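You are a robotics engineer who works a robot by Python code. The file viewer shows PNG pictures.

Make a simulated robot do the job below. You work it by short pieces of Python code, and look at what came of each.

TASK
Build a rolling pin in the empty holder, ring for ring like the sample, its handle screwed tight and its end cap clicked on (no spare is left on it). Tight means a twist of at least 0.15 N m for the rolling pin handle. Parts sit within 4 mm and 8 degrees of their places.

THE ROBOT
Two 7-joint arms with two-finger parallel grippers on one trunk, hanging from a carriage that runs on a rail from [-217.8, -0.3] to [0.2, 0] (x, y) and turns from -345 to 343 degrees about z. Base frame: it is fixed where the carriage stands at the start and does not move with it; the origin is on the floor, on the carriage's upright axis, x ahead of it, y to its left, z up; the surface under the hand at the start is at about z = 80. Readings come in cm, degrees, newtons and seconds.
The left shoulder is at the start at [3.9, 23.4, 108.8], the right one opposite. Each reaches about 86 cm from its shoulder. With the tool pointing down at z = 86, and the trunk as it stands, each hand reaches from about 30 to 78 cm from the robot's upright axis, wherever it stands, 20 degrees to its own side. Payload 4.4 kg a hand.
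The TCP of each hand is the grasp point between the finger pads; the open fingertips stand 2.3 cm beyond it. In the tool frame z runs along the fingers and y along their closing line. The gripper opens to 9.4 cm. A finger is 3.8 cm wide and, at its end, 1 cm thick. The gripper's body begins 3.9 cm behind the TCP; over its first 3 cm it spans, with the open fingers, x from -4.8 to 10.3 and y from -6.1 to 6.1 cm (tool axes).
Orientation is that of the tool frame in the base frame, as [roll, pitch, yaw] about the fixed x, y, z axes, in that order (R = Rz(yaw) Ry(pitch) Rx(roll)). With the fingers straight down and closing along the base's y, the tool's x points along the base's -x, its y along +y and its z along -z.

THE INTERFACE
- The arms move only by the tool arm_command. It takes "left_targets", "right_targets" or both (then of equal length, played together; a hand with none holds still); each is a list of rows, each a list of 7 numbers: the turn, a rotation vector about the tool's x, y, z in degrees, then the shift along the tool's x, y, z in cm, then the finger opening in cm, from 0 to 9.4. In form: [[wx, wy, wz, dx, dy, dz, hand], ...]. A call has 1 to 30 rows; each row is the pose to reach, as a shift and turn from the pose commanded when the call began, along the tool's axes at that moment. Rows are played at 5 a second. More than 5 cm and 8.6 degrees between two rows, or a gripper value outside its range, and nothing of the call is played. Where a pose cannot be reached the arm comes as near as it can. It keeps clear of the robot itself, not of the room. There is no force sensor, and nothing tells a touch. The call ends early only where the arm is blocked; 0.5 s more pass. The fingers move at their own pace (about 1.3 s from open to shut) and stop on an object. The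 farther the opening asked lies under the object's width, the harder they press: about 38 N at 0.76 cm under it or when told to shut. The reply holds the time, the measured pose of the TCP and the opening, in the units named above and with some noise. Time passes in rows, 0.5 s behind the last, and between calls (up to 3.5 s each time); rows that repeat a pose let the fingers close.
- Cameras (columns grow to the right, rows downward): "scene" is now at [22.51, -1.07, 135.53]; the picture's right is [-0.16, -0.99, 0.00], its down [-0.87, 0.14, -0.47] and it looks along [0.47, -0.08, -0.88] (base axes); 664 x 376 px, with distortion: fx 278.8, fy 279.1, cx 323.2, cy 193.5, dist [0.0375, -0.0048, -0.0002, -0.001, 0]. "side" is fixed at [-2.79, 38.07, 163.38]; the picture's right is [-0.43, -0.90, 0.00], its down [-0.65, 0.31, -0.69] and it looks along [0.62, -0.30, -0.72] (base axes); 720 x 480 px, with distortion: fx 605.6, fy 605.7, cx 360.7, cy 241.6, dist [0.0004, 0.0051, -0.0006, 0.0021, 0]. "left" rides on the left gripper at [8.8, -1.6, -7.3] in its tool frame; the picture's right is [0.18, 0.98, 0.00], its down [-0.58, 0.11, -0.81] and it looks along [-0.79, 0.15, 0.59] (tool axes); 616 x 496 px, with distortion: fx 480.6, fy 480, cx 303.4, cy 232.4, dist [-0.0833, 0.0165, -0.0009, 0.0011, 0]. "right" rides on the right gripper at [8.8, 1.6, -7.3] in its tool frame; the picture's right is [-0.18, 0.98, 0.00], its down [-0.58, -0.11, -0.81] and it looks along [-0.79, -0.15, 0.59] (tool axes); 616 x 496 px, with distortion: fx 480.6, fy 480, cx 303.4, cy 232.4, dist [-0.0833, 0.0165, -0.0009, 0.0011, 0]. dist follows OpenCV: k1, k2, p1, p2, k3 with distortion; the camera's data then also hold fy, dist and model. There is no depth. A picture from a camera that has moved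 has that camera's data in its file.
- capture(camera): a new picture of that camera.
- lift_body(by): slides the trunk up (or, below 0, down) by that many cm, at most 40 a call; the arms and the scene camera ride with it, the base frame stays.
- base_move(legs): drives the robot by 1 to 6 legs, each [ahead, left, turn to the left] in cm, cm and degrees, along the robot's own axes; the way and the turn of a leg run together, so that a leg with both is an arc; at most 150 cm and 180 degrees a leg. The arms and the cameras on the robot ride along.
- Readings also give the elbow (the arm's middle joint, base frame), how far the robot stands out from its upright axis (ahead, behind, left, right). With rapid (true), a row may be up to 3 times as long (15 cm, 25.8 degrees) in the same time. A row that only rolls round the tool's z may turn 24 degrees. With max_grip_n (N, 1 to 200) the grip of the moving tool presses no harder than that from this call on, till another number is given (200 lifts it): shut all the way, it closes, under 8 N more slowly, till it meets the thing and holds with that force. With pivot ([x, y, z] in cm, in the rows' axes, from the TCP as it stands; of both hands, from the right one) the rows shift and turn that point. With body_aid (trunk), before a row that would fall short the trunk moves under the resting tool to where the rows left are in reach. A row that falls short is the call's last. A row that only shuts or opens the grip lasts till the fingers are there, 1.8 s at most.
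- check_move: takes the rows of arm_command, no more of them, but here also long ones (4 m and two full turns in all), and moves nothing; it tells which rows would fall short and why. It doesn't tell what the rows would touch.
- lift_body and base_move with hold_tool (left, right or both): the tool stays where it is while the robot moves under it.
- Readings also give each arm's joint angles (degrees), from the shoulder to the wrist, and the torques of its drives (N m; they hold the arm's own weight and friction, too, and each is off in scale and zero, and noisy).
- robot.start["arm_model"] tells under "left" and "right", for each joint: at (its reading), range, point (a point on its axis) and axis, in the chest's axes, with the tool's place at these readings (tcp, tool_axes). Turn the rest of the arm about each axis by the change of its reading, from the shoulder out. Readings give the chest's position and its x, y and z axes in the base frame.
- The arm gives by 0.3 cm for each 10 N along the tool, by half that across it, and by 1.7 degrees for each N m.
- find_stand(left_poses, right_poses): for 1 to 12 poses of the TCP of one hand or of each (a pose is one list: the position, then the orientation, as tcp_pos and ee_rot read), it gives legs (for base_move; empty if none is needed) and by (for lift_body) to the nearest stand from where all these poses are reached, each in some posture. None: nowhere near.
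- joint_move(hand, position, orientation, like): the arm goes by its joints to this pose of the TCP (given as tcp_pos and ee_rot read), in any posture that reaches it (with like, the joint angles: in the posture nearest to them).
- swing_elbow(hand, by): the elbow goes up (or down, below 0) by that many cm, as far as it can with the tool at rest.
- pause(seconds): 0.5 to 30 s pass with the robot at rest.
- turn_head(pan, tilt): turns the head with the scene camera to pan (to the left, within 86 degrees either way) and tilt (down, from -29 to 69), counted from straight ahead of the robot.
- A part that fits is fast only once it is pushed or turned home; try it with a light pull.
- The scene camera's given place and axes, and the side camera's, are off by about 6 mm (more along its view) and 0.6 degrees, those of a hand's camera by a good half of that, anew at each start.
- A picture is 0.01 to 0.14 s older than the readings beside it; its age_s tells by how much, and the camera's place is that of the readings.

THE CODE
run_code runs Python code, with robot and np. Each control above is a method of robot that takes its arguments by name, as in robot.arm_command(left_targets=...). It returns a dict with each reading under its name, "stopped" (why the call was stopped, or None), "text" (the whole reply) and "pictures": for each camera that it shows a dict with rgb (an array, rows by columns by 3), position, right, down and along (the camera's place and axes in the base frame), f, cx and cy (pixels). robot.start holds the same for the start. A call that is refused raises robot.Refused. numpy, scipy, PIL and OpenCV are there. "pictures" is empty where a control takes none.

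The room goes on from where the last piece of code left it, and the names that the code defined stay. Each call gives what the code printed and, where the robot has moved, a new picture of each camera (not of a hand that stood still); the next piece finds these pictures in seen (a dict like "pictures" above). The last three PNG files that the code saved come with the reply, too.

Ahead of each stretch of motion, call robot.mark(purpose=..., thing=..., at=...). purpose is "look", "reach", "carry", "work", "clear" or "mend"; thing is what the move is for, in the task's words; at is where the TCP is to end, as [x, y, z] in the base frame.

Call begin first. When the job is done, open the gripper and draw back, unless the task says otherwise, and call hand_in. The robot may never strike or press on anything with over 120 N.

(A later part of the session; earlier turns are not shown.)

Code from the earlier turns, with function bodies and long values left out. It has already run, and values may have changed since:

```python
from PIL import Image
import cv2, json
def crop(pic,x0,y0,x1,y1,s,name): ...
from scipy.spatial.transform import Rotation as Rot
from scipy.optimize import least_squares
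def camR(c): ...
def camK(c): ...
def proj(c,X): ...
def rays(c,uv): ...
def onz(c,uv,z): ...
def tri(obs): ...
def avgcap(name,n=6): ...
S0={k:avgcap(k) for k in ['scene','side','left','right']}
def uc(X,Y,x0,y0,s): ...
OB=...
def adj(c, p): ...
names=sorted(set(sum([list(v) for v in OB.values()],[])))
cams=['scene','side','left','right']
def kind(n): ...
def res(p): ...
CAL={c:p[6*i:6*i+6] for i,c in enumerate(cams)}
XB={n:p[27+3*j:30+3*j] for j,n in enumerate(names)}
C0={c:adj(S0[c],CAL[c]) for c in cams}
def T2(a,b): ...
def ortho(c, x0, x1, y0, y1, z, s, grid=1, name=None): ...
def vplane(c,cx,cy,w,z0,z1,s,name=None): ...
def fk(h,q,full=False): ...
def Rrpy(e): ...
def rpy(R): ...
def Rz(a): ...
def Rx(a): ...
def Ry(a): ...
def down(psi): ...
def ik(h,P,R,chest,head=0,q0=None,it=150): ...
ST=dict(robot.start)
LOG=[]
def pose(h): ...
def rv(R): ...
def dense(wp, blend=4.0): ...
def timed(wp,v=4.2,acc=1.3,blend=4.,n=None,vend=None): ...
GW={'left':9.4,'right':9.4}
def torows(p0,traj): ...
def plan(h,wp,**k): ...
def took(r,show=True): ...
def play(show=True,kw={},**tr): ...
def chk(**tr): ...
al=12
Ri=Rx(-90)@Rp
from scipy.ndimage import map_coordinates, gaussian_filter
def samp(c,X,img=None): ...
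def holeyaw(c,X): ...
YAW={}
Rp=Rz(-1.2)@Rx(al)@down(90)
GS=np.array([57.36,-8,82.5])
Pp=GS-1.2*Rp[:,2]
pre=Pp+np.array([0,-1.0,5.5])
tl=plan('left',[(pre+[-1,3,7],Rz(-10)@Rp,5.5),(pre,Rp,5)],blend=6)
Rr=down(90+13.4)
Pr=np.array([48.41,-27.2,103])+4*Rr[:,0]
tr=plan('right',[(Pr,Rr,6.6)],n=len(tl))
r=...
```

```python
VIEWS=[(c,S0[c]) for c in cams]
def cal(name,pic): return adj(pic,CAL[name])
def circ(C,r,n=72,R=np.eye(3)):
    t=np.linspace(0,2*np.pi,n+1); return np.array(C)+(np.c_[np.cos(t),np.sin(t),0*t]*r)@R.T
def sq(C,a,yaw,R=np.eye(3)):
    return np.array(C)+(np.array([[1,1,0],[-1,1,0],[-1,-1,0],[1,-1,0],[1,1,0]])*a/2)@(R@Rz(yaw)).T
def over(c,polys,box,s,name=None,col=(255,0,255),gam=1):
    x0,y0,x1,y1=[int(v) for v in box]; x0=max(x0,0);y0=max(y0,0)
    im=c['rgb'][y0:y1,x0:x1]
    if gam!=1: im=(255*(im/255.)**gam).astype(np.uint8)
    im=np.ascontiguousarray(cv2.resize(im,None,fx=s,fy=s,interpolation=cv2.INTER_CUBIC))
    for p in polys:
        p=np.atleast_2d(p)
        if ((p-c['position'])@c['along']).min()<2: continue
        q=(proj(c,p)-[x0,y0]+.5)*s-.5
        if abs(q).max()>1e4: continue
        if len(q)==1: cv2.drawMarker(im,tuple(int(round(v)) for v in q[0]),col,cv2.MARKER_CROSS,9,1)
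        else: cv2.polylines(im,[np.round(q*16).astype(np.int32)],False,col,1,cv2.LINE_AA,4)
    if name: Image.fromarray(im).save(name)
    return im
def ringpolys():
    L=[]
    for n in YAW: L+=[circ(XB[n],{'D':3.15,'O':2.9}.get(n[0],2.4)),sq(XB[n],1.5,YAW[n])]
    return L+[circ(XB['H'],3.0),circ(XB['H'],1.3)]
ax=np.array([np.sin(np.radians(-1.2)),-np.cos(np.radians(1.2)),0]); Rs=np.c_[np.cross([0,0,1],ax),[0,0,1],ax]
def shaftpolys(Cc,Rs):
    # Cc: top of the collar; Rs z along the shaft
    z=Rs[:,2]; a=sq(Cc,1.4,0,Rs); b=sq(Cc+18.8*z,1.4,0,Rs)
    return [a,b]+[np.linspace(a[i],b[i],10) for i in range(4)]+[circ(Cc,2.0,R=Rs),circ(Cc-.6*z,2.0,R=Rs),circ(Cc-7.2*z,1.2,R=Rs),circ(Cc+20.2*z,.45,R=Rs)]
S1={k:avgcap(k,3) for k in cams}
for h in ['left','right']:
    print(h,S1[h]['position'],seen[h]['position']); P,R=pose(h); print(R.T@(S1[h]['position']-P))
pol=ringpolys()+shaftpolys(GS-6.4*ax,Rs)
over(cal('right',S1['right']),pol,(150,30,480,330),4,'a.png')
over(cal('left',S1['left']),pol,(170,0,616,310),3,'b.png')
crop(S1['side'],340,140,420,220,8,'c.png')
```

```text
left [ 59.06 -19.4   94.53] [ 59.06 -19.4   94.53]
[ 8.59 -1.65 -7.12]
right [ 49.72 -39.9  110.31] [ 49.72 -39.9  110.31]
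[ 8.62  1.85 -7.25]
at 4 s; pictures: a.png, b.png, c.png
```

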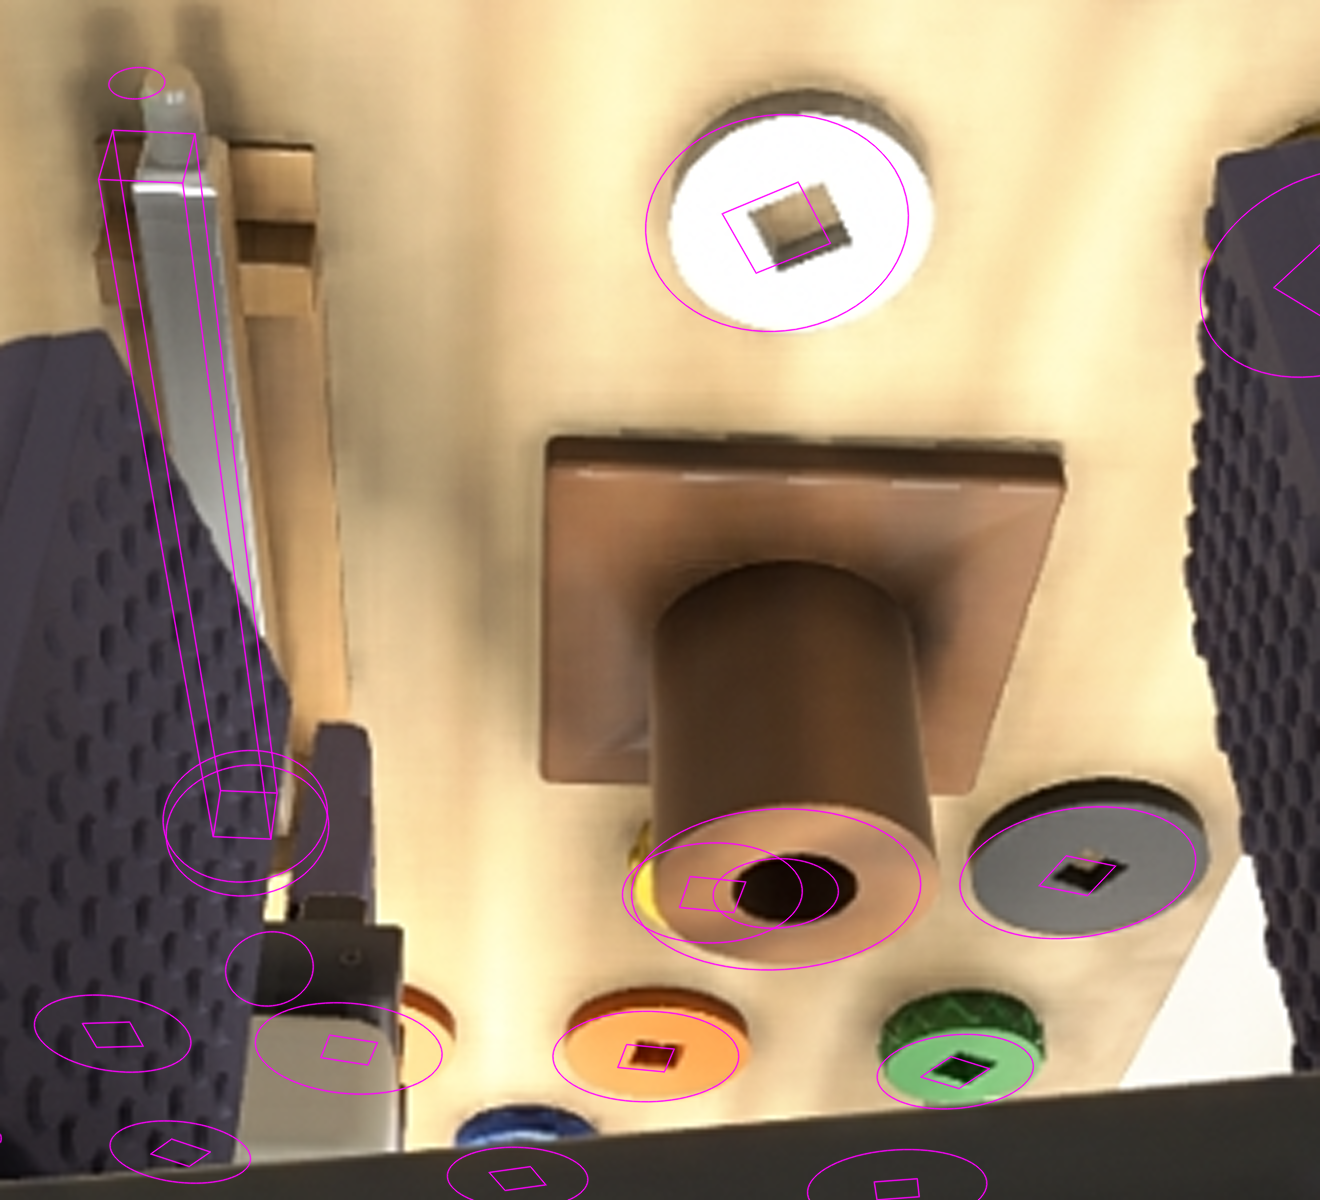

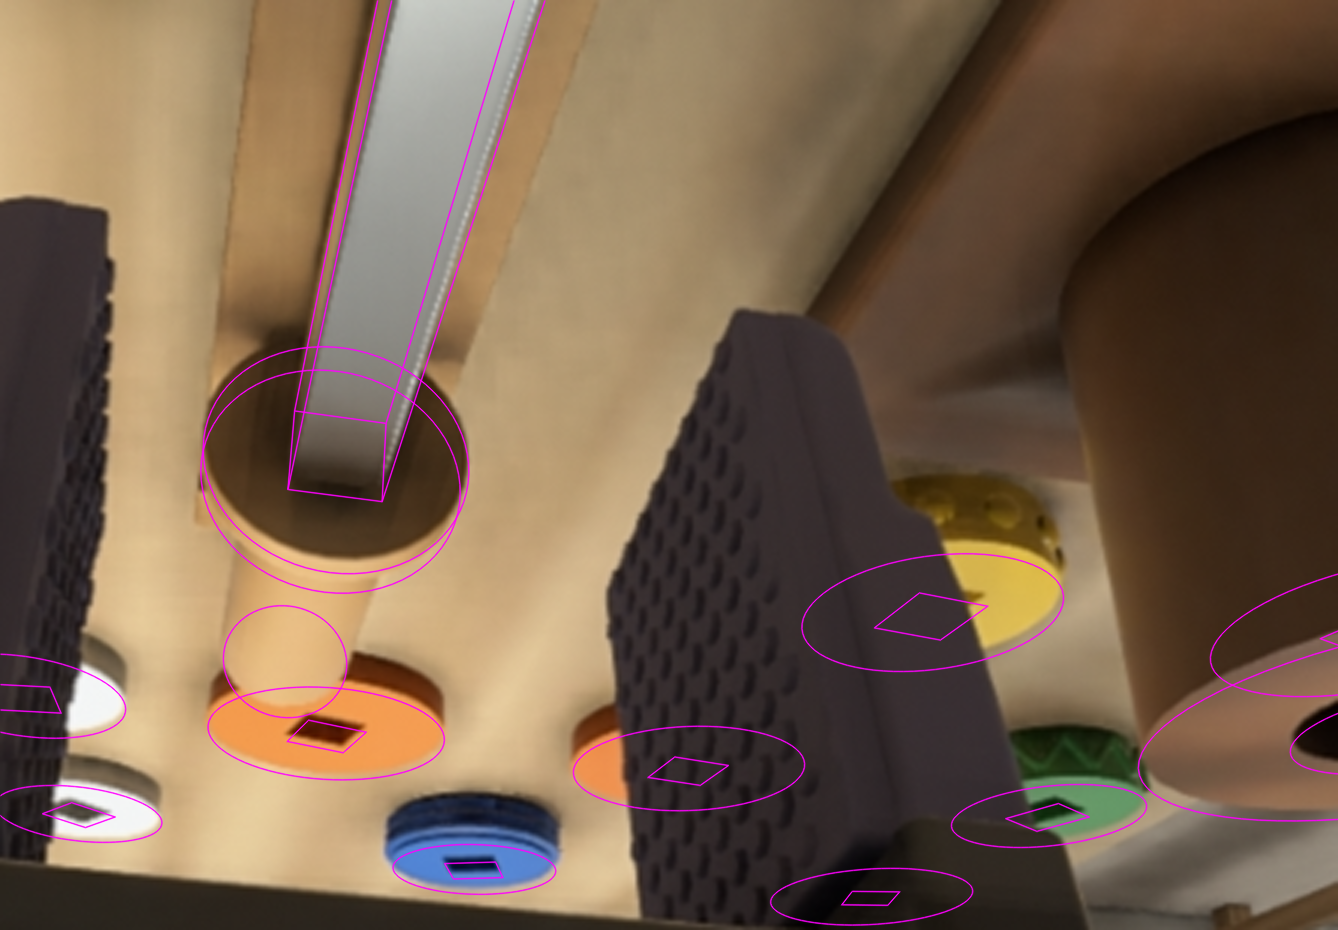

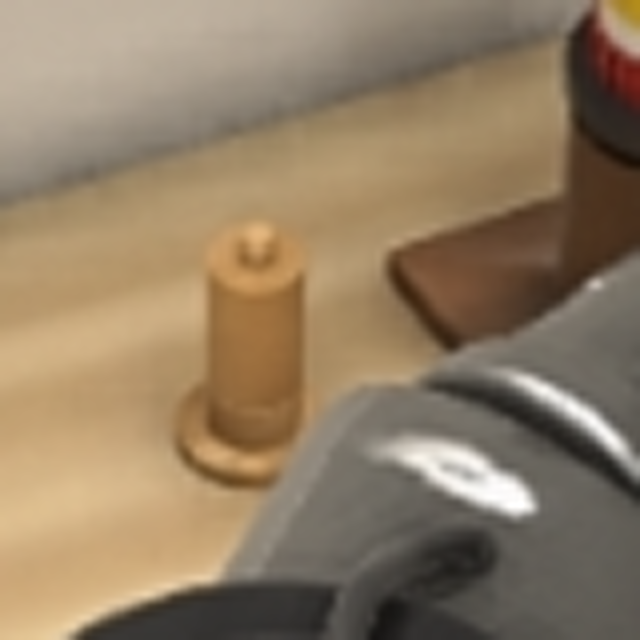

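```python
def camT(h):
    s=1 if h=='right' else -1; a=np.radians(10.595); e=np.radians(36.21)
    al_=np.array([-np.cos(e)*np.cos(a),-s*np.cos(e)*np.sin(a),np.sin(e)]); ri=np.array([-s*np.sin(a),np.cos(a),0]); dn=np.cross(al_,ri)
    return np.array([8.77,s*1.64,-7.27]),np.array([ri,dn,al_])
def toolpose(h,pic):
    t,M=camT(h); R=camR(pic).T@M; return pic['position']-R@t,R
for h in ['left','right']:
    for S in (S0,S1):
        P,R=toolpose(h,S[h]); print(h,P,rpy(R))
def fitsq(c,C,yaw,R=np.eye(3),a=1.5,search=.6,ysearch=8,fixa=False,edges=(0,1,2,3)):
    im=c['rgb'].astype(float); C=np.array(C,float)
    px=np.linalg.norm(C-c['position'])/c['f']
    t=np.linspace(-.3,.3,13)
    def frames(u,v,y):
        M=R@Rz(y); c0=C+R@np.array([u,v,0])
        N=np.array([M[:,0],M[:,1],-M[:,0],-M[:,1]]); T=np.array([M[:,1],-M[:,0],-M[:,1],M[:,0]])
        return c0,N,T
    # coarse: uniform outside, different inside
    d=max(.1,px*1.1); best=None
    g=np.arange(-search,search+1e-6,max(.05,px*.5)); U,V=[x.ravel() for x in np.meshgrid(g,g)]
    for y in np.arange(yaw-ysearch,yaw+ysearch+.1,4):
        c0,N,T=frames(0,0,y); tt=np.linspace(-.42,.42,5)*a
        E=c0+N[:,None]*a/2+T[:,None]*tt[None,:,None]
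        off=(U[:,None]*R[:,0]+V[:,None]*R[:,1])[:,None,None]
        O=samp(c,E[None]+N[None,:,None]*d+off,im); I=samp(c,E[None]-N[None,:,None]*d+off,im)
        ref=np.median(O.reshape(len(U),-1,3),1)[:,None,None]
        sc=np.sqrt(np.linalg.norm(I-ref,axis=-1)).mean((1,2))-np.sqrt(np.linalg.norm(O-ref,axis=-1)).mean((1,2))
        j=sc.argmax()
        if best is None or sc[j]>best[0]: best=(sc[j],U[j],V[j],y)
    p=np.array([best[1],best[2],best[3],a])
    for w in [max(.2,2.2*px),max(.13,1.8*px),max(.11,1.8*px)]:
        c0,N,T=frames(*p[:3]); s=np.linspace(-w,w,41)
        E=c0+N[:,None]*p[3]/2+T[:,None]*(t*p[3])[None,:,None]
        I=samp(c,E[:,:,None]+N[:,None,None]*s[None,None,:,None],im)
        Y=I@[.3,.59,.11]; 
        G=np.linalg.norm(np.diff(I,axis=2),axis=-1)+2*abs(np.diff(Y,axis=2)); G=gaussian_filter(G,(0,0,1.5))
        G=np.clip(G-.35*G.max(2,keepdims=True),0,None)**1; sm=(s[1:]+s[:-1])/2
        so=(G*sm).sum(2)/(G.sum(2)+1e-9); Q=E+N[:,None]*so[...,None]
        def r_(q):
            c1,N1,_=frames(*q[:3]); r=((Q-c1)*N1[:,None]).sum(-1)-q[3]/2
            return np.r_[r[list(edges)].ravel(),(q[3]-a)*(10 if fixa else .01)]
        so_=least_squares(r_,p,loss='soft_l1',f_scale=.3*px); p=so_.x
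    c0,_,_=frames(*p[:3])
    return dict(C=c0,yaw=p[2],a=p[3],rms=np.sqrt(np.mean(so_.fun**2)),sc=best[0],uv=proj(c,c0)[0],Q=Q)
def fitcirc(c,C,r,R=np.eye(3),arcs=((0,360),),ws=(.35,.2,.12),fixr=False):
    im=c['rgb'].astype(float); C=np.array(C,float); px=np.linalg.norm(C-c['position'])/c['f']
    th=np.radians(np.concatenate([np.arange(a,b,4.) for a,b in arcs])); N=np.c_[np.cos(th),np.sin(th),0*th]@R.T
    p=np.array([0,0,r],float)
    for w in ws:
        w=max(w,1.8*px); s=np.linspace(-w,w,41); c0=C+R[:,:2]@p[:2]; E=c0+N*p[2]
        I=samp(c,E[:,None]+N[:,None]*s[None,:,None],im); Y=I@[.3,.59,.11]
        G=gaussian_filter(np.linalg.norm(np.diff(I,axis=1),axis=-1)+2*abs(np.diff(Y,axis=1)),(0,1.5)); G=np.clip(G-.5*G.max(1,keepdims=True),0,None); sm=(s[1:]+s[:-1])/2
        Q=E+N*((G*sm).sum(1)/(G.sum(1)+1e-9))[:,None]
        so=least_squares(lambda q:np.r_[np.linalg.norm(Q-C-R[:,:2]@q[:2],axis=1)-q[2],(q[2]-r)*(10 if fixr else .01)],p,loss='soft_l1',f_scale=.3*px); p=so.x
    c0=C+R[:,:2]@p[:2]
    return dict(C=c0,r=p[2],rms=np.sqrt(np.mean(so.fun**2)),uv=proj(c,c0)[0],Q=Q)
YAW['D1']=-28;YAW['D2']=36
OBS=[]  # (camera name, picture, point name, uv, sigma)
def addview(nm,pic,ns,sig=.25,verbose=True):
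    c=cal(nm,pic)
    for n in ns:
        if n=='H': f=fitcirc(c,XB[n],1.3,ws=(.6,.3,.15))
        else: f=fitsq(c,XB[n],YAW[n])
        OBS.append((nm,pic,n,f['uv'],sig))
        if verbose: print(nm,n,np.round(f['C']-XB[n],2),{k:round(float(f[k]),3) for k in f if k in('yaw','a','r','rms')})
for nm in cams: addview(nm,S0[nm],[n for n in OB[nm] if n[:2]!='sg'])
addview('side',S1['side'],['R1'])
addview('scene',S1['scene'],[])
addview('right',S1['right'],['W3','H','D1','G1','O2'],.35)
addview('left',S1['left'],['O1','B1','W2'],.4)
```

```text
left [ 42.19  15.58 107.22] [ 180.     -0.07 -179.99]
left [57.64 -9.29 89.22] [179.96  11.89 -91.27]
right [ 57.94 -22.53 115.87] [-179.96    0.06 -179.98]
right [ 49.35 -30.99 103.03] [-179.76   -0.09  -76.83]
scene R3 [0.02 0.09 0.  ] {'yaw': -17.227, 'a': 1.442, 'rms': 0.024}
scene B2 [ 0.09 -0.06  0.  ] {'yaw': 36.719, 'a': 1.347, 'rms': 0.094}
scene G3 [ 0.07 -0.01  0.  ] {'yaw': -21.791, 'a': 1.388, 'rms': 0.031}
scene G2 [0.06 0.01 0.  ] {'yaw': 2.288, 'a': 1.42, 'rms': 0.062}
scene Y3 [-0.01 -0.04  0.  ] {'yaw': 11.482, 'a': 1.457, 'rms': 0.019}
scene R2 [-0.03  0.01  0.  ] {'yaw': 11.612, 'a': 1.456, 'rms': 0.032}
scene W4 [-0.01  0.05  0.  ] {'yaw': -18.203, 'a': 1.488, 'rms': 0.03}
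scene W3 [0.01 0.05 0.  ] {'yaw': 29.812, 'a': 1.422, 'rms': 0.02}
scene B3 [ 0.04 -0.05  0.  ] {'yaw': -9.288, 'a': 1.43, 'rms': 0.022}
scene Y2 [ 0.08 -0.03  0.  ] {'yaw': -28.197, 'a': 1.492, 'rms': 0.014}
scene Y1 [0.01 0.01 0.  ] {'yaw': -7.796, 'a': 1.471, 'rms': 0.006}
scene D1 [-0.02 -0.02  0.  ] {'yaw': -25.852, 'a': 1.393, 'rms': 0.054}
scene G1 [ 0.03 -0.01  0.  ] {'yaw': -23.579, 'a': 1.479, 'rms': 0.013}
scene D2 [ 0.01 -0.1   0.  ] {'yaw': 40.177, 'a': 1.378, 'rms': 0.038}
scene O2 [0.03 0.06 0.  ] {'yaw': -7.016, 'a': 1.536, 'rms': 0.015}
scene O1 [-0.09 -0.01  0.  ] {'yaw': -15.639, 'a': 1.341, 'rms': 0.036}
scene B1 [0.04 0.03 0.  ] {'yaw': 20.676, 'a': 1.381, 'rms': 0.044}
scene W1 [-0.01 -0.    0.  ] {'yaw': 7.99, 'a': 1.391, 'rms': 0.024}
scene R1 [0.09 0.02 0.  ] {'yaw': 4.48, 'a': 1.38, 'rms': 0.077}
scene H [0.03 0.03 0.  ] {'r': 1.27, 'rms': 0.02}
side R3 [ 0.09 -0.04  0.  ] {'yaw': -12.862, 'a': 1.473, 'rms': 0.024}
side B2 [ 0.1  -0.01  0.  ] {'yaw': 29.525, 'a': 1.475, 'rms': 0.03}
side G3 [ 0.03 -0.05  0.  ] {'yaw': -20.976, 'a': 1.481, 'rms': 0.02}
side G2 [ 0.03 -0.07  0.  ] {'yaw': 10.17, 'a': 1.463, 'rms': 0.064}
side Y3 [ 0.01 -0.07  0.  ] {'yaw': 12.811, 'a': 1.46, 'rms': 0.024}
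side R2 [-0.04 -0.05  0.  ] {'yaw': 16.153, 'a': 1.438, 'rms': 0.05}
side W4 [-0.01  0.03  0.  ] {'yaw': -18.7, 'a': 1.506, 'rms': 0.02}
side W3 [0.01 0.   0.  ] {'yaw': 30.483, 'a': 1.503, 'rms': 0.02}
side B3 [ 0.03 -0.09  0.  ] {'yaw': -9.054, 'a': 1.495, 'rms': 0.02}
side Y2 [ 0.03 -0.01  0.  ] {'yaw': -28.111, 'a': 1.469, 'rms': 0.024}
side Y1 [0.03 0.02 0.  ] {'yaw': -6.982, 'a': 1.497, 'rms': 0.019}
side D1 [0.03 0.04 0.  ] {'yaw': -27.653, 'a': 1.466, 'rms': 0.037}
side G1 [0.01 0.06 0.  ] {'yaw': -29.102, 'a': 1.492, 'rms': 0.011}
side D2 [-0.07  0.04  0.  ] {'yaw': 40.655, 'a': 1.387, 'rms': 0.038}
side O2 [0.02 0.02 0.  ] {'yaw': -9.159, 'a': 1.486, 'rms': 0.023}
side O1 [-0.01 -0.03  0.  ] {'yaw': -14.045, 'a': 1.509, 'rms': 0.027}
side B1 [-0.01  0.04  0.  ] {'yaw': 21.26, 'a': 1.477, 'rms': 0.016}
side W2 [0.05 0.01 0.  ] {'yaw': -35.867, 'a': 1.471, 'rms': 0.026}
side H [-0.   -0.01  0.  ] {'r': 1.284, 'rms': 0.023}
left O1 [-0.   -0.02  0.  ] {'yaw': -14.667, 'a': 1.503, 'rms': 0.009}
left B1 [0.02 0.01 0.  ] {'yaw': 20.736, 'a': 1.5, 'rms': 0.014}
left W1 [-0.   -0.02  0.  ] {'yaw': 7.235, 'a': 1.498, 'rms': 0.013}
left W2 [ 0.05 -0.01  0.  ] {'yaw': -37.186, 'a': 1.48, 'rms': 0.008}
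left R1 [ 0.03 -0.    0.  ] {'yaw': -0.266, 'a': 1.466, 'rms': 0.011}
right R3 [ 0.05 -0.02  0.  ] {'yaw': -13.835, 'a': 1.435, 'rms': 0.026}
side R1 [0.18 0.06 0.  ] {'yaw': -1.928, 'a': 1.349, 'rms': 0.081}
right W3 [-0.44 -0.04  0.  ] {'yaw': 28.99, 'a': 1.477, 'rms': 0.012}
right H [-0.37 -0.19  0.  ] {'r': 1.296, 'rms': 0.015}
right D1 [-0.3  -0.18  0.  ] {'yaw': -28.511, 'a': 1.457, 'rms': 0.025}
right G1 [-0.21 -0.33  0.  ] {'yaw': -26.034, 'a': 1.46, 'rms': 0.023}
right O2 [-0.33 -0.24  0.  ] {'yaw': -7.067, 'a': 1.439, 'rms': 0.018}
left O1 [ 0.08 -0.43  0.  ] {'yaw': -15.959, 'a': 1.467, 'rms': 0.011}
left B1 [ 0.16 -0.48  0.  ] {'yaw': 19.419, 'a': 1.444, 'rms': 0.009}
left W2 [ 0.06 -0.4   0.  ] {'yaw': -34.563, 'a': 1.42, 'rms': 0.034}
at 4 s; pictures: none, as the robot has not moved
```

```python
for nm in cams:
    for n in ['sg1','sg2']:
        if n in OB[nm]: OBS.append((nm,S0[nm],n,OB[nm][n],.5))
OBS.append(('right',S1['right'],'tip',uc(172,88,150,30,4),1.5)); OBS.append(('scene',S0['scene'],'tip',uc(925,638,260,70,7),.6)); OBS.append(('side',S0['side'],'tip',uc(1047,215,360,200,7),.6))
XB['tip']=np.array([57.06,-21.8,82.5])
HK=np.array([81.58,80.9,80.9])
def bundle(verbose=True):
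    global HK
    ns=sorted(set(o[2] for o in OBS)); pics=[]
    for o in OBS:
        if not any(o[1] is p for _,p in pics): pics.append((o[0],o[1]))
    hp=[i for i,(nm,_) in enumerate(pics) if nm in('left','right')]
    grp=[[o for o in OBS if o[1] is p] for _,p in pics]
    idx=[np.array([ns.index(o[2]) for o in g]) for g in grp]; uvs=[np.array([o[3] for o in g]) for g in grp]; sg=[np.array([o[4] for o in g])[:,None] for g in grp]
    ks=[(j,kind(n)) for j,n in enumerate(ns) if kind(n) is not None and len(n)==2]
    def res(p):
        r=[]
        for i,c in enumerate(cams):
            s=1 if i<2 else .55
            r+=[p[6*i:6*i+3]/(.45*s),p[6*i+3:6*i+6]/(np.array([.35,.35,.6])*s)]
        h=p[24:27]; X=p[27:27+3*len(ns)].reshape(-1,3); E=p[27+3*len(ns):].reshape(-1,6)
        r.append((E/np.array([.06,.06,.06,.03,.03,.03])).ravel())
        for k,(nm,pic) in enumerate(pics):
            i=cams.index(nm); q=p[6*i:6*i+6]+(E[hp.index(k)] if k in hp else 0)
            r.append(((proj(adj(pic,q),X[idx[k]])-uvs[k])/sg[k]).ravel())
        r.append(np.array([(X[j,2]-h[kd])/.02 for j,kd in ks]))
        return np.concatenate(r)
    p0=np.r_[np.concatenate([CAL[c] for c in cams]),HK,np.concatenate([XB[n] for n in ns]),np.zeros(6*len(hp))]
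    so=least_squares(res,p0,loss='soft_l1',f_scale=2); p=so.x; sd=np.sqrt(np.diag(np.linalg.inv(so.jac.T@so.jac)))
    for i,c in enumerate(cams): CAL[c]=p[6*i:6*i+6]
    HK=p[24:27]
    for j,n in enumerate(ns): XB[n]=p[27+3*j:30+3*j]
    print('cost',round(so.cost,1),'dof',len(so.fun)-len(p),'heights',HK,sd[24:27])
    if verbose:
        for i,c in enumerate(cams): print(c,CAL[c],sd[6*i:6*i+6])
        for j,n in enumerate(ns): print(n,XB[n],sd[27+3*j:30+3*j])
        print(p[27+3*len(ns):].reshape(-1,6))
bundle()
YAW.update(D1=-28,D2=40.5,G1=-27,R1=0,R3=-13.8,W3=29.5,W1=7.2,W2=-37,B1=20.7,R2=14,G2=9,Y1=-7.3,Y2=-28.2,Y3=12,W4=-18.4,B3=-9.1)
c=cal('left',S1['left'])
f=fitcirc(c,GS-6.4*ax,2.0,Rs,arcs=((10,170),(-30,10),(170,210)),ws=(.4,.2,.12)); print(f['C'],f['r'],f['rms'])
GS=np.array([57.12,-8,82.5])
pol=ringpolys()+shaftpolys(GS-6.35*ax,Rs)
over(cal('right',S1['right']),pol,(150,30,480,330),4,'a.png')
over(cal('left',S1['left']),pol,(170,0,616,310),3,'b.png')
over(cal('left',S0['left']),pol,(0,0,250,160),5,'c.png')
```

```text
cost 15.3 dof 71 heights [81.34 80.73 80.7 ] [0.2  0.2  0.19]
scene [ 0.07  0.2  -0.25 -0.4  -0.29  0.07] [0.15 0.14 0.11 0.18 0.18 0.18]
side [ 0.07 -0.06 -0.23  0.08  0.04 -0.11] [0.12 0.12 0.1  0.23 0.23 0.28]
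left [ 0.06 -0.01  0.01  0.17 -0.04 -0.37] [0.17 0.17 0.17 0.11 0.15 0.17]
right [-0.09  0.23 -0.07 -0.36 -0.13 -0.13] [0.14 0.16 0.15 0.14 0.16 0.17]
B1 [50.85 20.49 81.35] [0.11 0.11 0.19]
B2 [ 69.29 -25.95  81.34] [0.1  0.09 0.2 ]
B3 [ 40.49 -26.92  81.34] [0.1 0.1 0.2]
D1 [35.65  2.29 80.7 ] [0.11 0.08 0.19]
D2 [37.4  22.08 80.69] [0.13 0.11 0.19]
G1 [37.27 12.25 81.34] [0.11 0.09 0.2 ]
G2 [ 61.   -26.79  81.34] [0.09 0.09 0.2 ]
G3 [ 65.17 -38.65  81.34] [0.11 0.11 0.2 ]
H [45.13 -6.87 87.76] [0.09 0.08 0.18]
O1 [56.13 12.9  80.7 ] [0.08 0.09 0.19]
O2 [46.83 12.97 80.7 ] [0.1  0.09 0.19]
R1 [70.68 18.03 81.34] [0.1  0.11 0.2 ]
R2 [ 48.18 -27.41  81.34] [0.09 0.1  0.2 ]
R3 [ 82.17 -36.44  81.34] [0.12 0.1  0.2 ]
W1 [63.44 12.41 80.73] [0.08 0.1  0.2 ]
W2 [62.56 20.61 80.72] [0.08 0.11 0.2 ]
W3 [ 45.98 -18.26  80.73] [0.08 0.07 0.2 ]
W4 [ 44.62 -35.83  80.73] [0.1  0.11 0.2 ]
Y1 [45.6   2.66 81.34] [0.1  0.08 0.2 ]
Y2 [ 35.76 -18.35  81.34] [0.1  0.09 0.2 ]
Y3 [ 52.94 -36.48  81.34] [0.1  0.11 0.2 ]
sg1 [ 73.79 -10.79  85.11] [0.17 0.1  0.23]
sg2 [ 73.74 -20.79  85.15] [0.18 0.09 0.26]
tip [ 56.79 -21.88  82.48] [0.1  0.1  0.24]
[[ 0.01  0.01 -0.01 -0.   -0.   -0.  ]
 [-0.01 -0.   -0.01  0.   -0.    0.  ]
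 [ 0.01  0.02  0.   -0.01 -0.   -0.  ]
 [-0.   -0.01  0.01  0.   -0.    0.  ]]
[57.48 -1.6  82.17] 2.0148735048443744 0.007638032883860221
at 4 s; pictures: a.png, b.png, c.png
```

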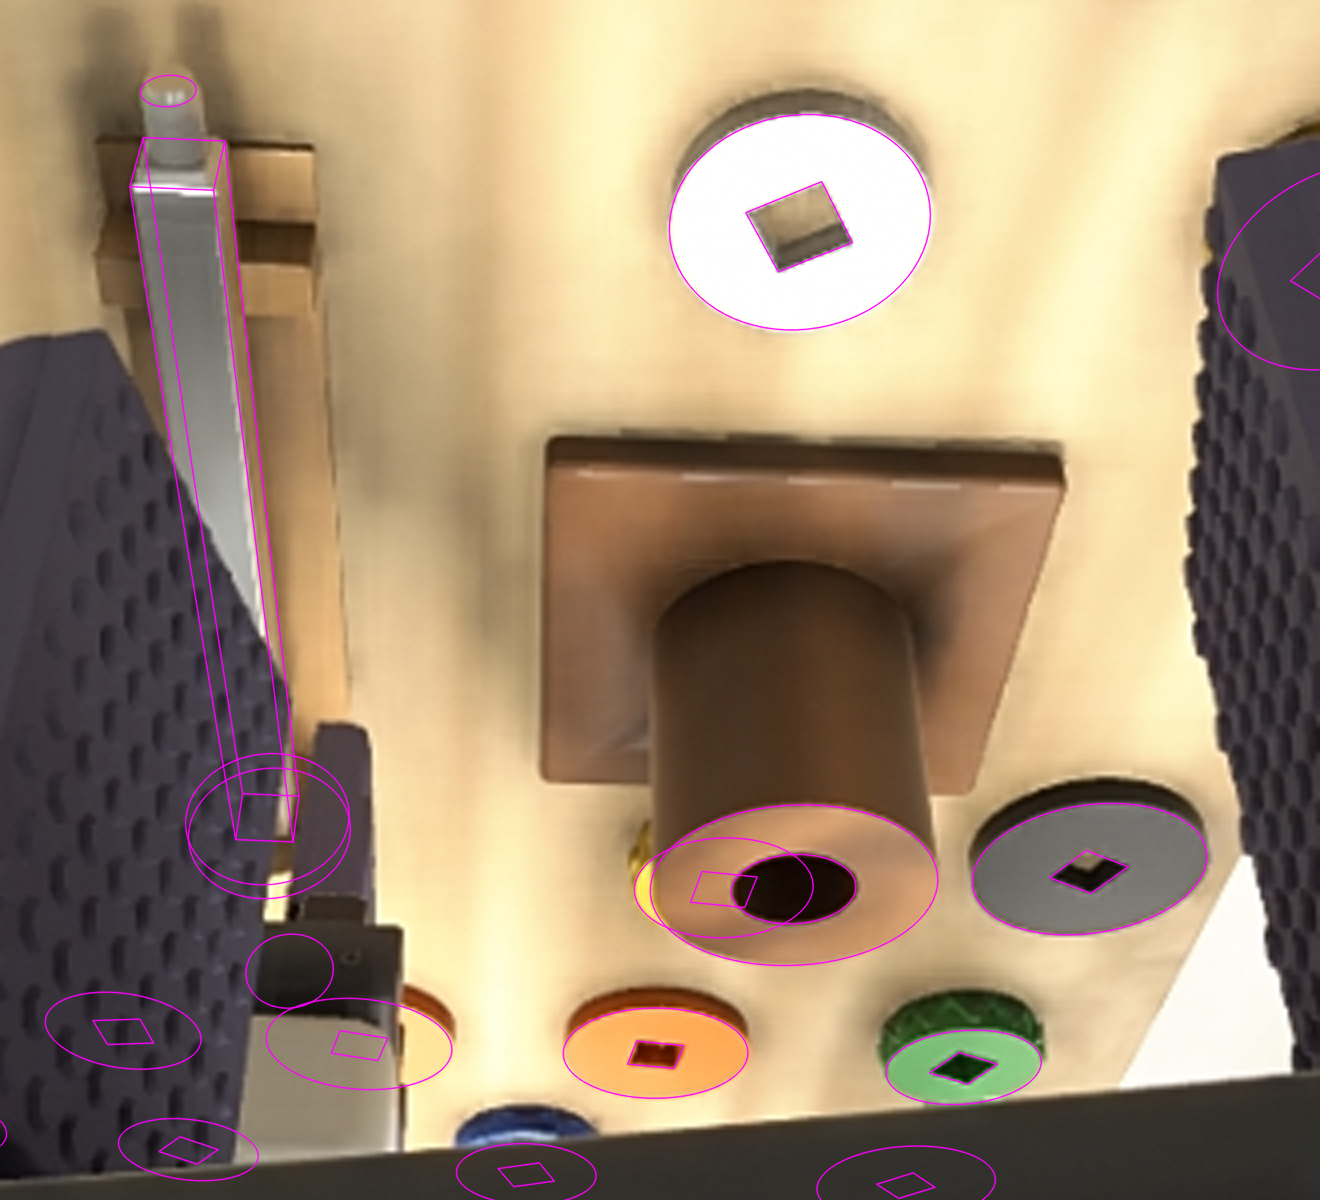

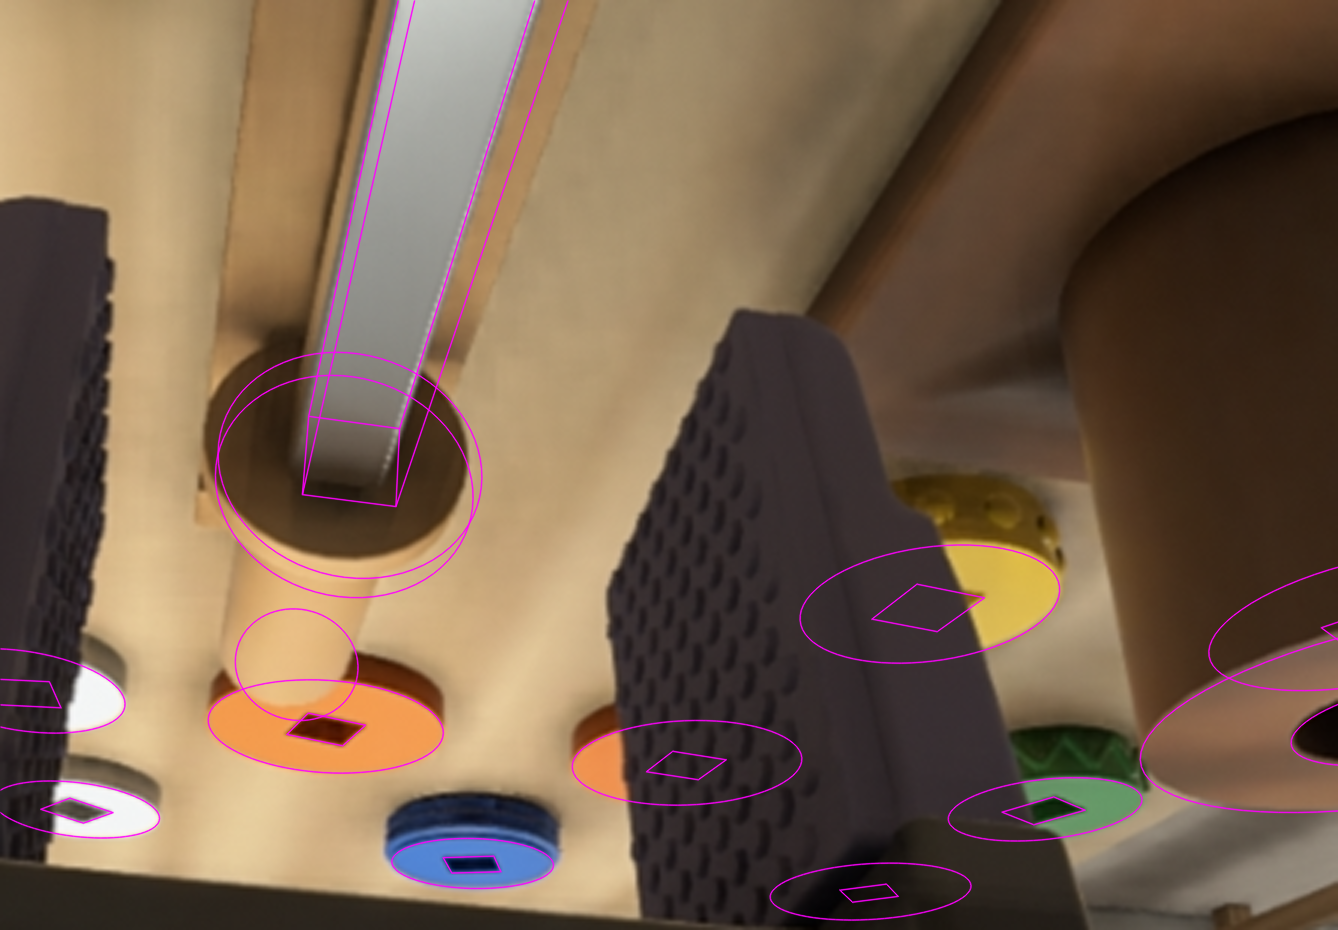

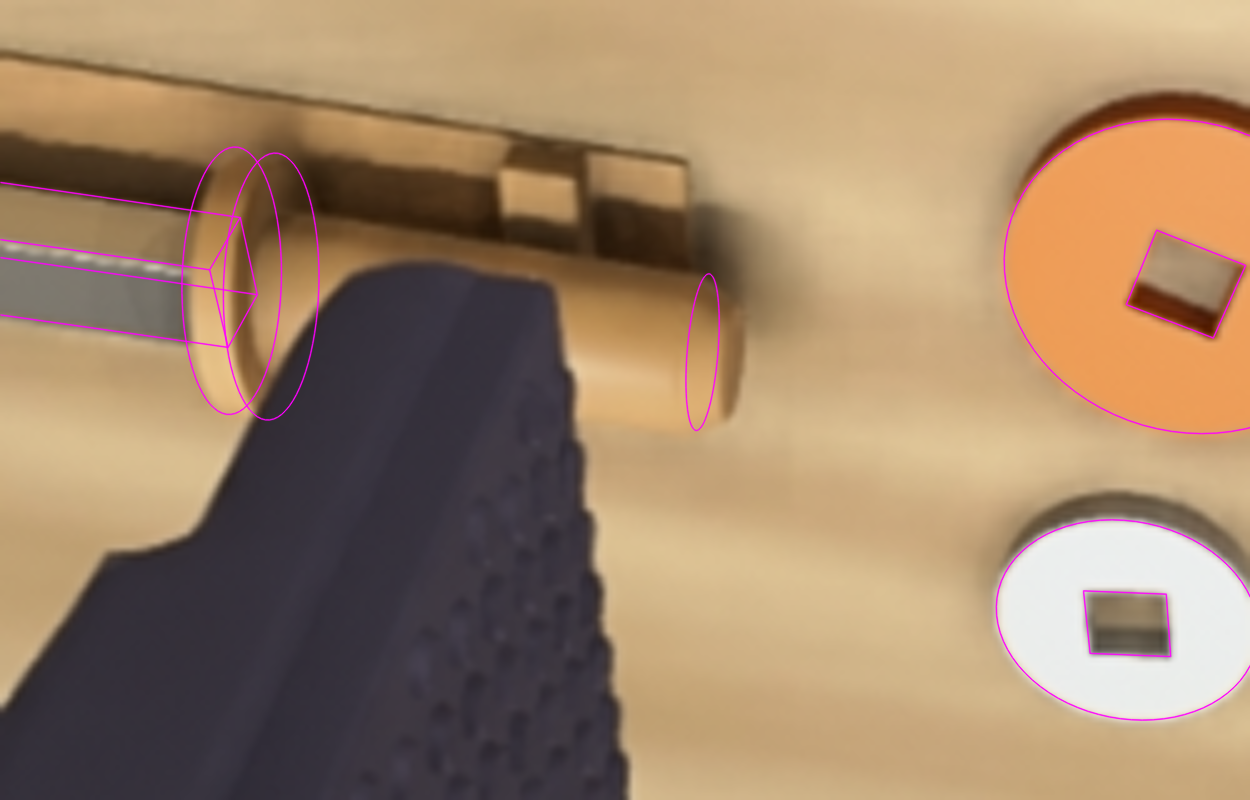

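```python
CUR={}
def sync():
    for h in ['left','right']:
        CUR[h]=toolpose(h,robot.capture(camera=h)['pictures'][h])
def pose(h): return CUR[h]
def play(show=True,kw={},**tr):
    N=max(len(t) for t in tr.values()); assert N<=30,N
    a={}
    for h,t in tr.items():
        t=t+[t[-1]]*(N-len(t)); a[h+'_targets']=torows(pose(h),t)
    r=robot.arm_command(**a,**kw)
    for h,t in tr.items():
        GW[h]=float(t[-1][2]); CUR[h]=(np.array(t[-1][0],float),t[-1][1])
    took(r,show)
    if r['stopped']: raise RuntimeError('stopped: '+str(r['stopped']))
    return r
def report():
    for h in ['left','right']:
        P,R=toolpose(h,robot.capture(camera=h)['pictures'][h]); print(h,'at',P,rpy(R),'off',P-CUR[h][0],rv(R@CUR[h][1].T))
sync()
Rp=Rz(-1.8)@Rx(al)@down(90)
GS=np.array([57.24,-8,82.27]); Pp=GS-1.2*Rp[:,2]
robot.mark(purpose='reach',thing='rolling pin shaft',at=Pp.tolist())
tl=plan('left',[(Pp+[0,0,2],Rp,4.2),(Pp,Rp,4.0)],acc=.8,blend=2)
tl+=[(Pp,Rp,4.0),(Pp,Rp,0)]
r=play(left=tl)
```

```text
t 6.5 stopped None
left [56.91, -8.28, 83.4] [179.9, 12.1, -91.7] w 1.34 q [84.3, -6.4, -98.3, 58.3, 83.9, -91.4, 153.9] el [40.38, 16.16, 104.46] tq [25.03, 0.18, 5.2, -0.79, -0.01, -0.13, 0.14]
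right [49.61, -31.08, 103.06] [-179.8, -0.1, -76.9] w 6.59 q [101.2, 57.6, -87.6, 106.0, 98.9, -99.5, -53.8] el [26.25, -53.55, 113.04] tq [14.96, -1.92, 8.87, -1.65, 0.2, -0.03, 0.1]
at 7 s; pictures: scene, left, side
```

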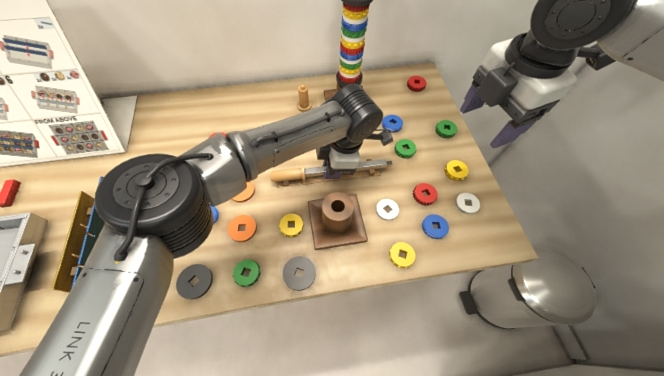

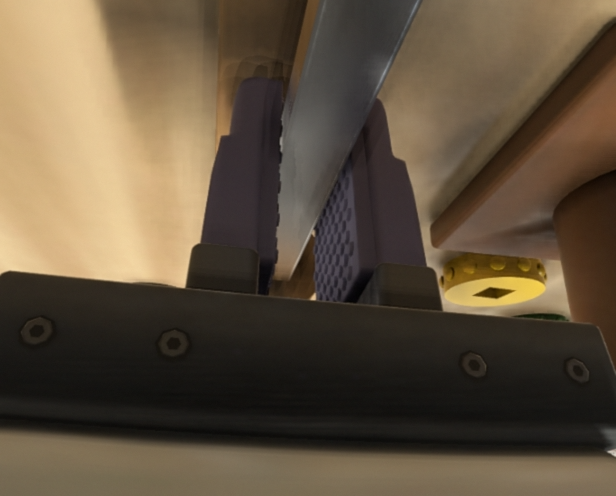

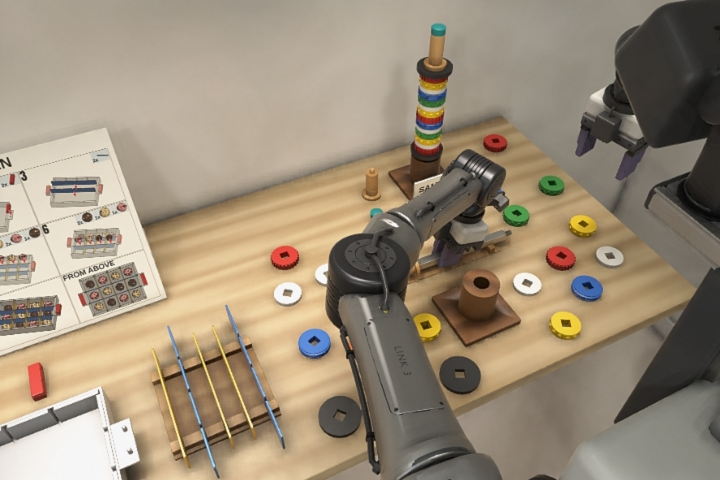

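```python
report()
S2={k:avgcap(k,2) for k in cams}
for h in ['left','right']: print(S2[h]['position'],S2[h]['along'],S1[h]['position'],S1[h]['along'])
c=cal('left',S2['left'])
Rs=Rz(-.6)@Rs; ax=Rs[:,2]
pol=ringpolys()+shaftpolys(GS-6.4*ax,Rs)
over(c,pol,(150,0,616,330),3,'a.png',gam=.7)
over(cal('scene',S2['scene']),pol,(260,130,410,250),8,'b.png')
```

```text
left at [57.05 -8.18 83.44] [179.93  12.03 -91.68] off [-0.18  0.07 -0.  ] [0.03 0.07 0.13]
right at [ 49.37 -30.98 103.04] [-179.76   -0.09  -76.87] off [0.02 0.01 0.01] [ 0.   -0.   -0.03]
[ 58.4  -18.32  88.72] [-0.12  0.9  -0.41] [ 59.06 -19.4   94.53] [-0.13  0.9  -0.41]
[ 49.73 -39.89 110.32] [-0.03  0.81 -0.59] [ 49.72 -39.9  110.31] [-0.03  0.81 -0.59]
at 7 s; pictures: a.png, b.png
```

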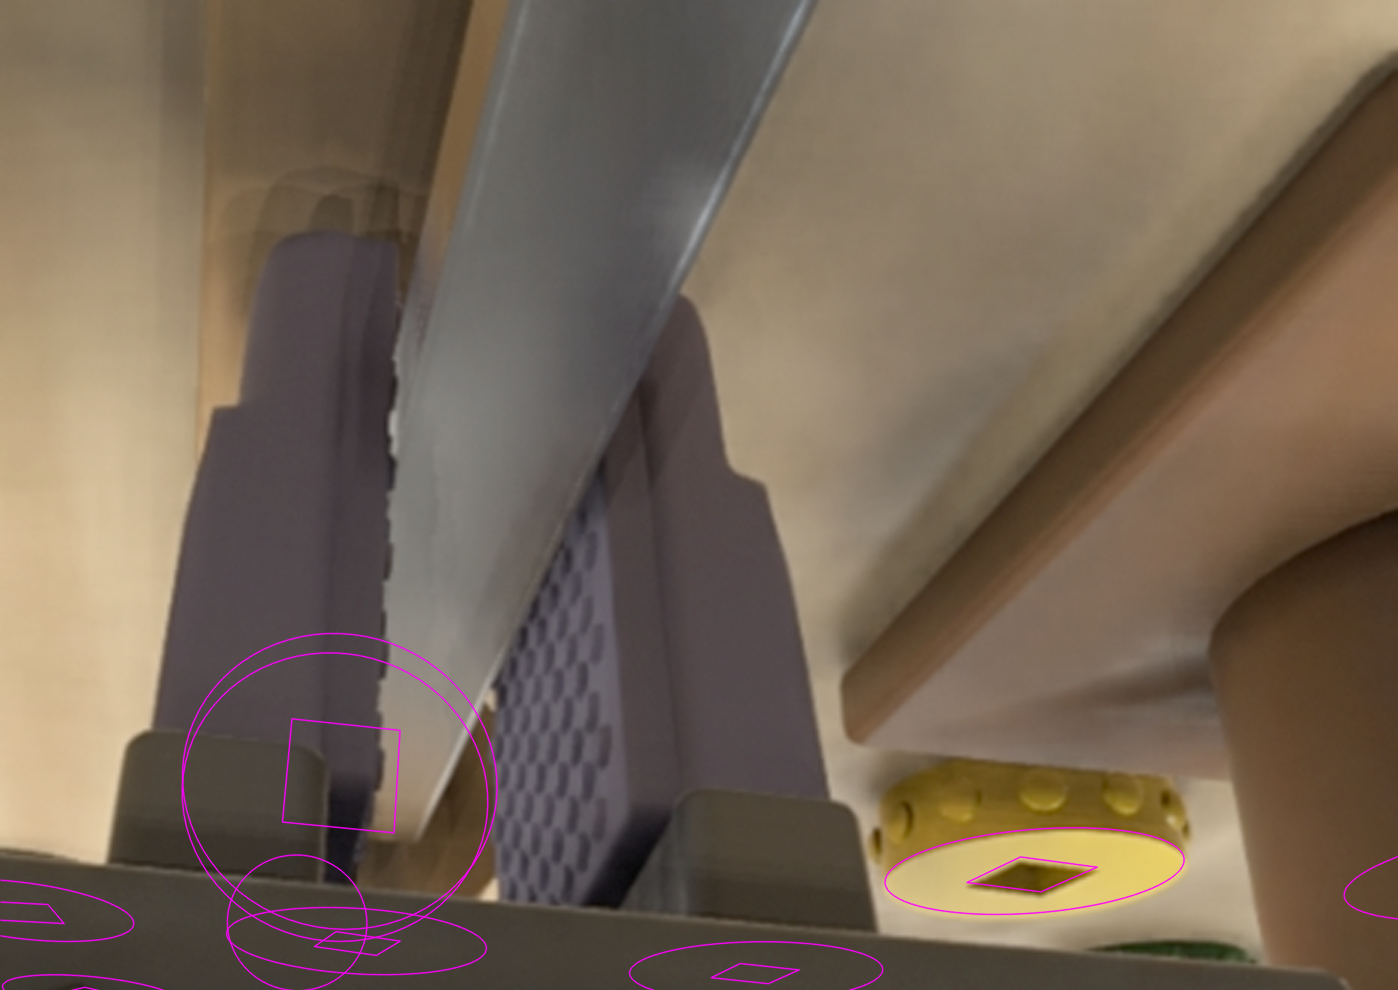

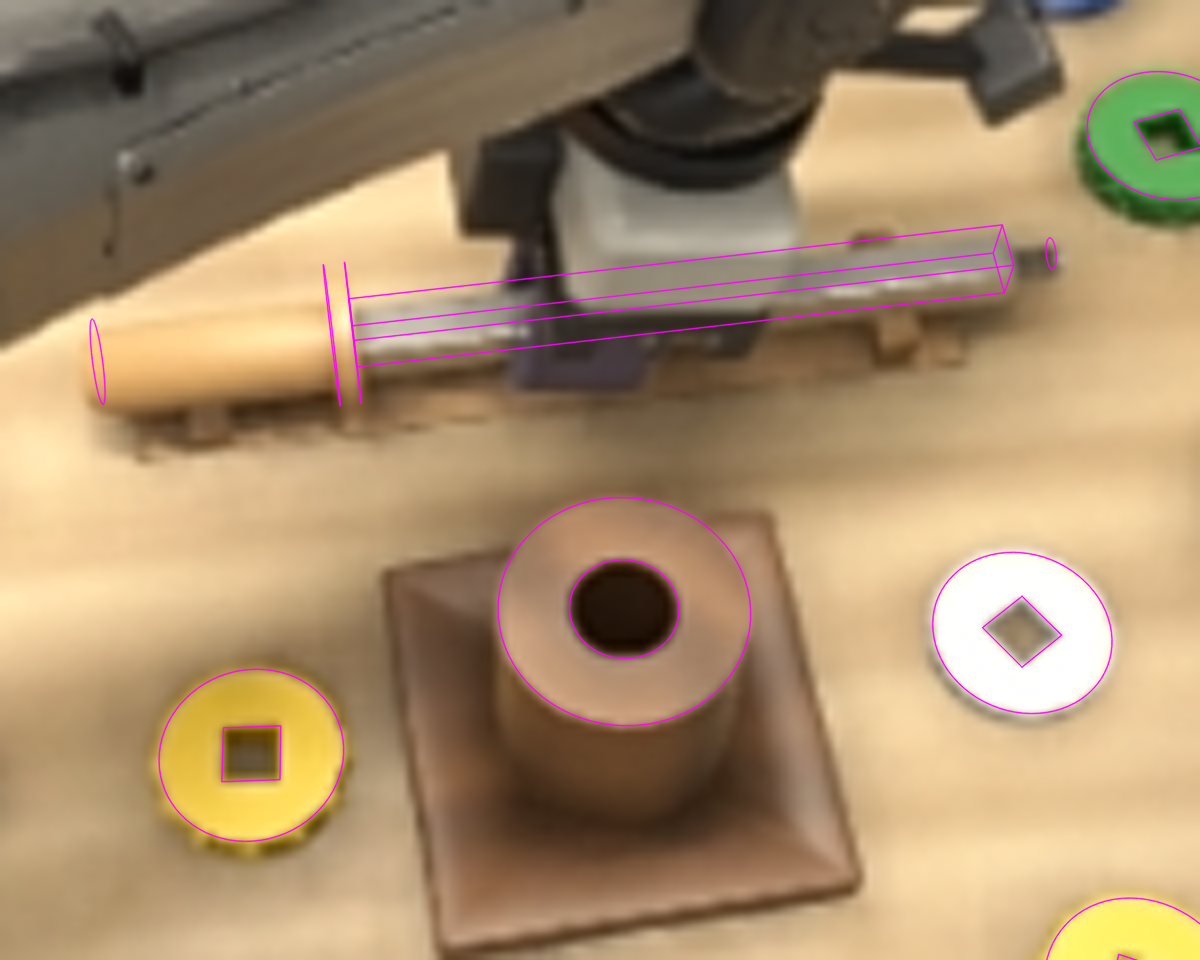

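```python
sync()
P,R=pose('left')
Rs_t=R.T@Rs   # shaft axes in tool frame
print(Rs_t)
g_t=np.array([0,0,1.2])
Ri=Rx(-90)@Rx(al)@down(90)
Gi=XB['H']+np.array([0,0,.6+6.4+7.0+1.3]); Pi=Gi-Ri@g_t
Rm=R@Rot.from_rotvec(np.radians(rv(R.T@Ri))*.5).as_matrix()
tl=plan('left',[(P+[0,0,5],R,0),(np.array([52,-6.8,102.5]),Rm,0),(Pi,Ri,0)],v=3.8,acc=1.0,blend=[4,9])
print(len(tl)); r=chk(left=tl)
for Pq,Rq,_ in tl[::2]: print(Pq,Pq+Rq@(g_t-14*Rs_t[:,2]))
robot.mark(purpose='carry',thing='rolling pin shaft into the empty holder',at=Pi.tolist())
if 'every row is in reach' in r['text']: play(left=tl)
```

```text
[[ 0.   -0.21  0.98]
 [-1.    0.    0.  ]
 [-0.   -0.98 -0.21]]
18
every row is in reach
[57.05 -8.18 84.19] [57.49  6.06 83.01]
[56.78 -8.11 88.42] [57.22  6.07 86.67]
[55.36 -7.72 93.14] [55.74  5.73 88.31]
[53.88 -7.31 97.28] [54.19  4.67 89.49]
[ 52.29  -6.92 100.67] [52.53  2.96 90.34]
[ 50.48  -6.57 102.48] [50.66  0.69 90.16]
[ 48.49  -6.24 102.91] [48.6  -2.   89.26]
[ 46.52  -5.92 103.15] [46.58 -4.84 88.89]
[ 45.34  -5.73 103.28] [45.38 -6.58 89.01]
t 10.4 stopped None
left [44.93, -5.74, 103.17] [-179.4, -77.9, -90.5] w 1.34 q [61.2, 27.7, -58.7, 114.8, 94.0, -39.2, 159.7] el [34.76, 38.56, 93.87] tq [19.93, 1.29, 7.08, 1.0, 0.45, 1.14, 0.2]
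right [49.59, -31.08, 103.05] [-179.8, -0.1, -76.9] w 6.59 q [101.1, 57.6, -87.7, 106.1, 98.8, -99.4, -53.8] el [25.8, -53.24, 113.21] tq [14.97, -2.42, 8.92, -1.3, 0.16, -0.02, 0.13]
at 10 s; pictures: scene, left, side
```

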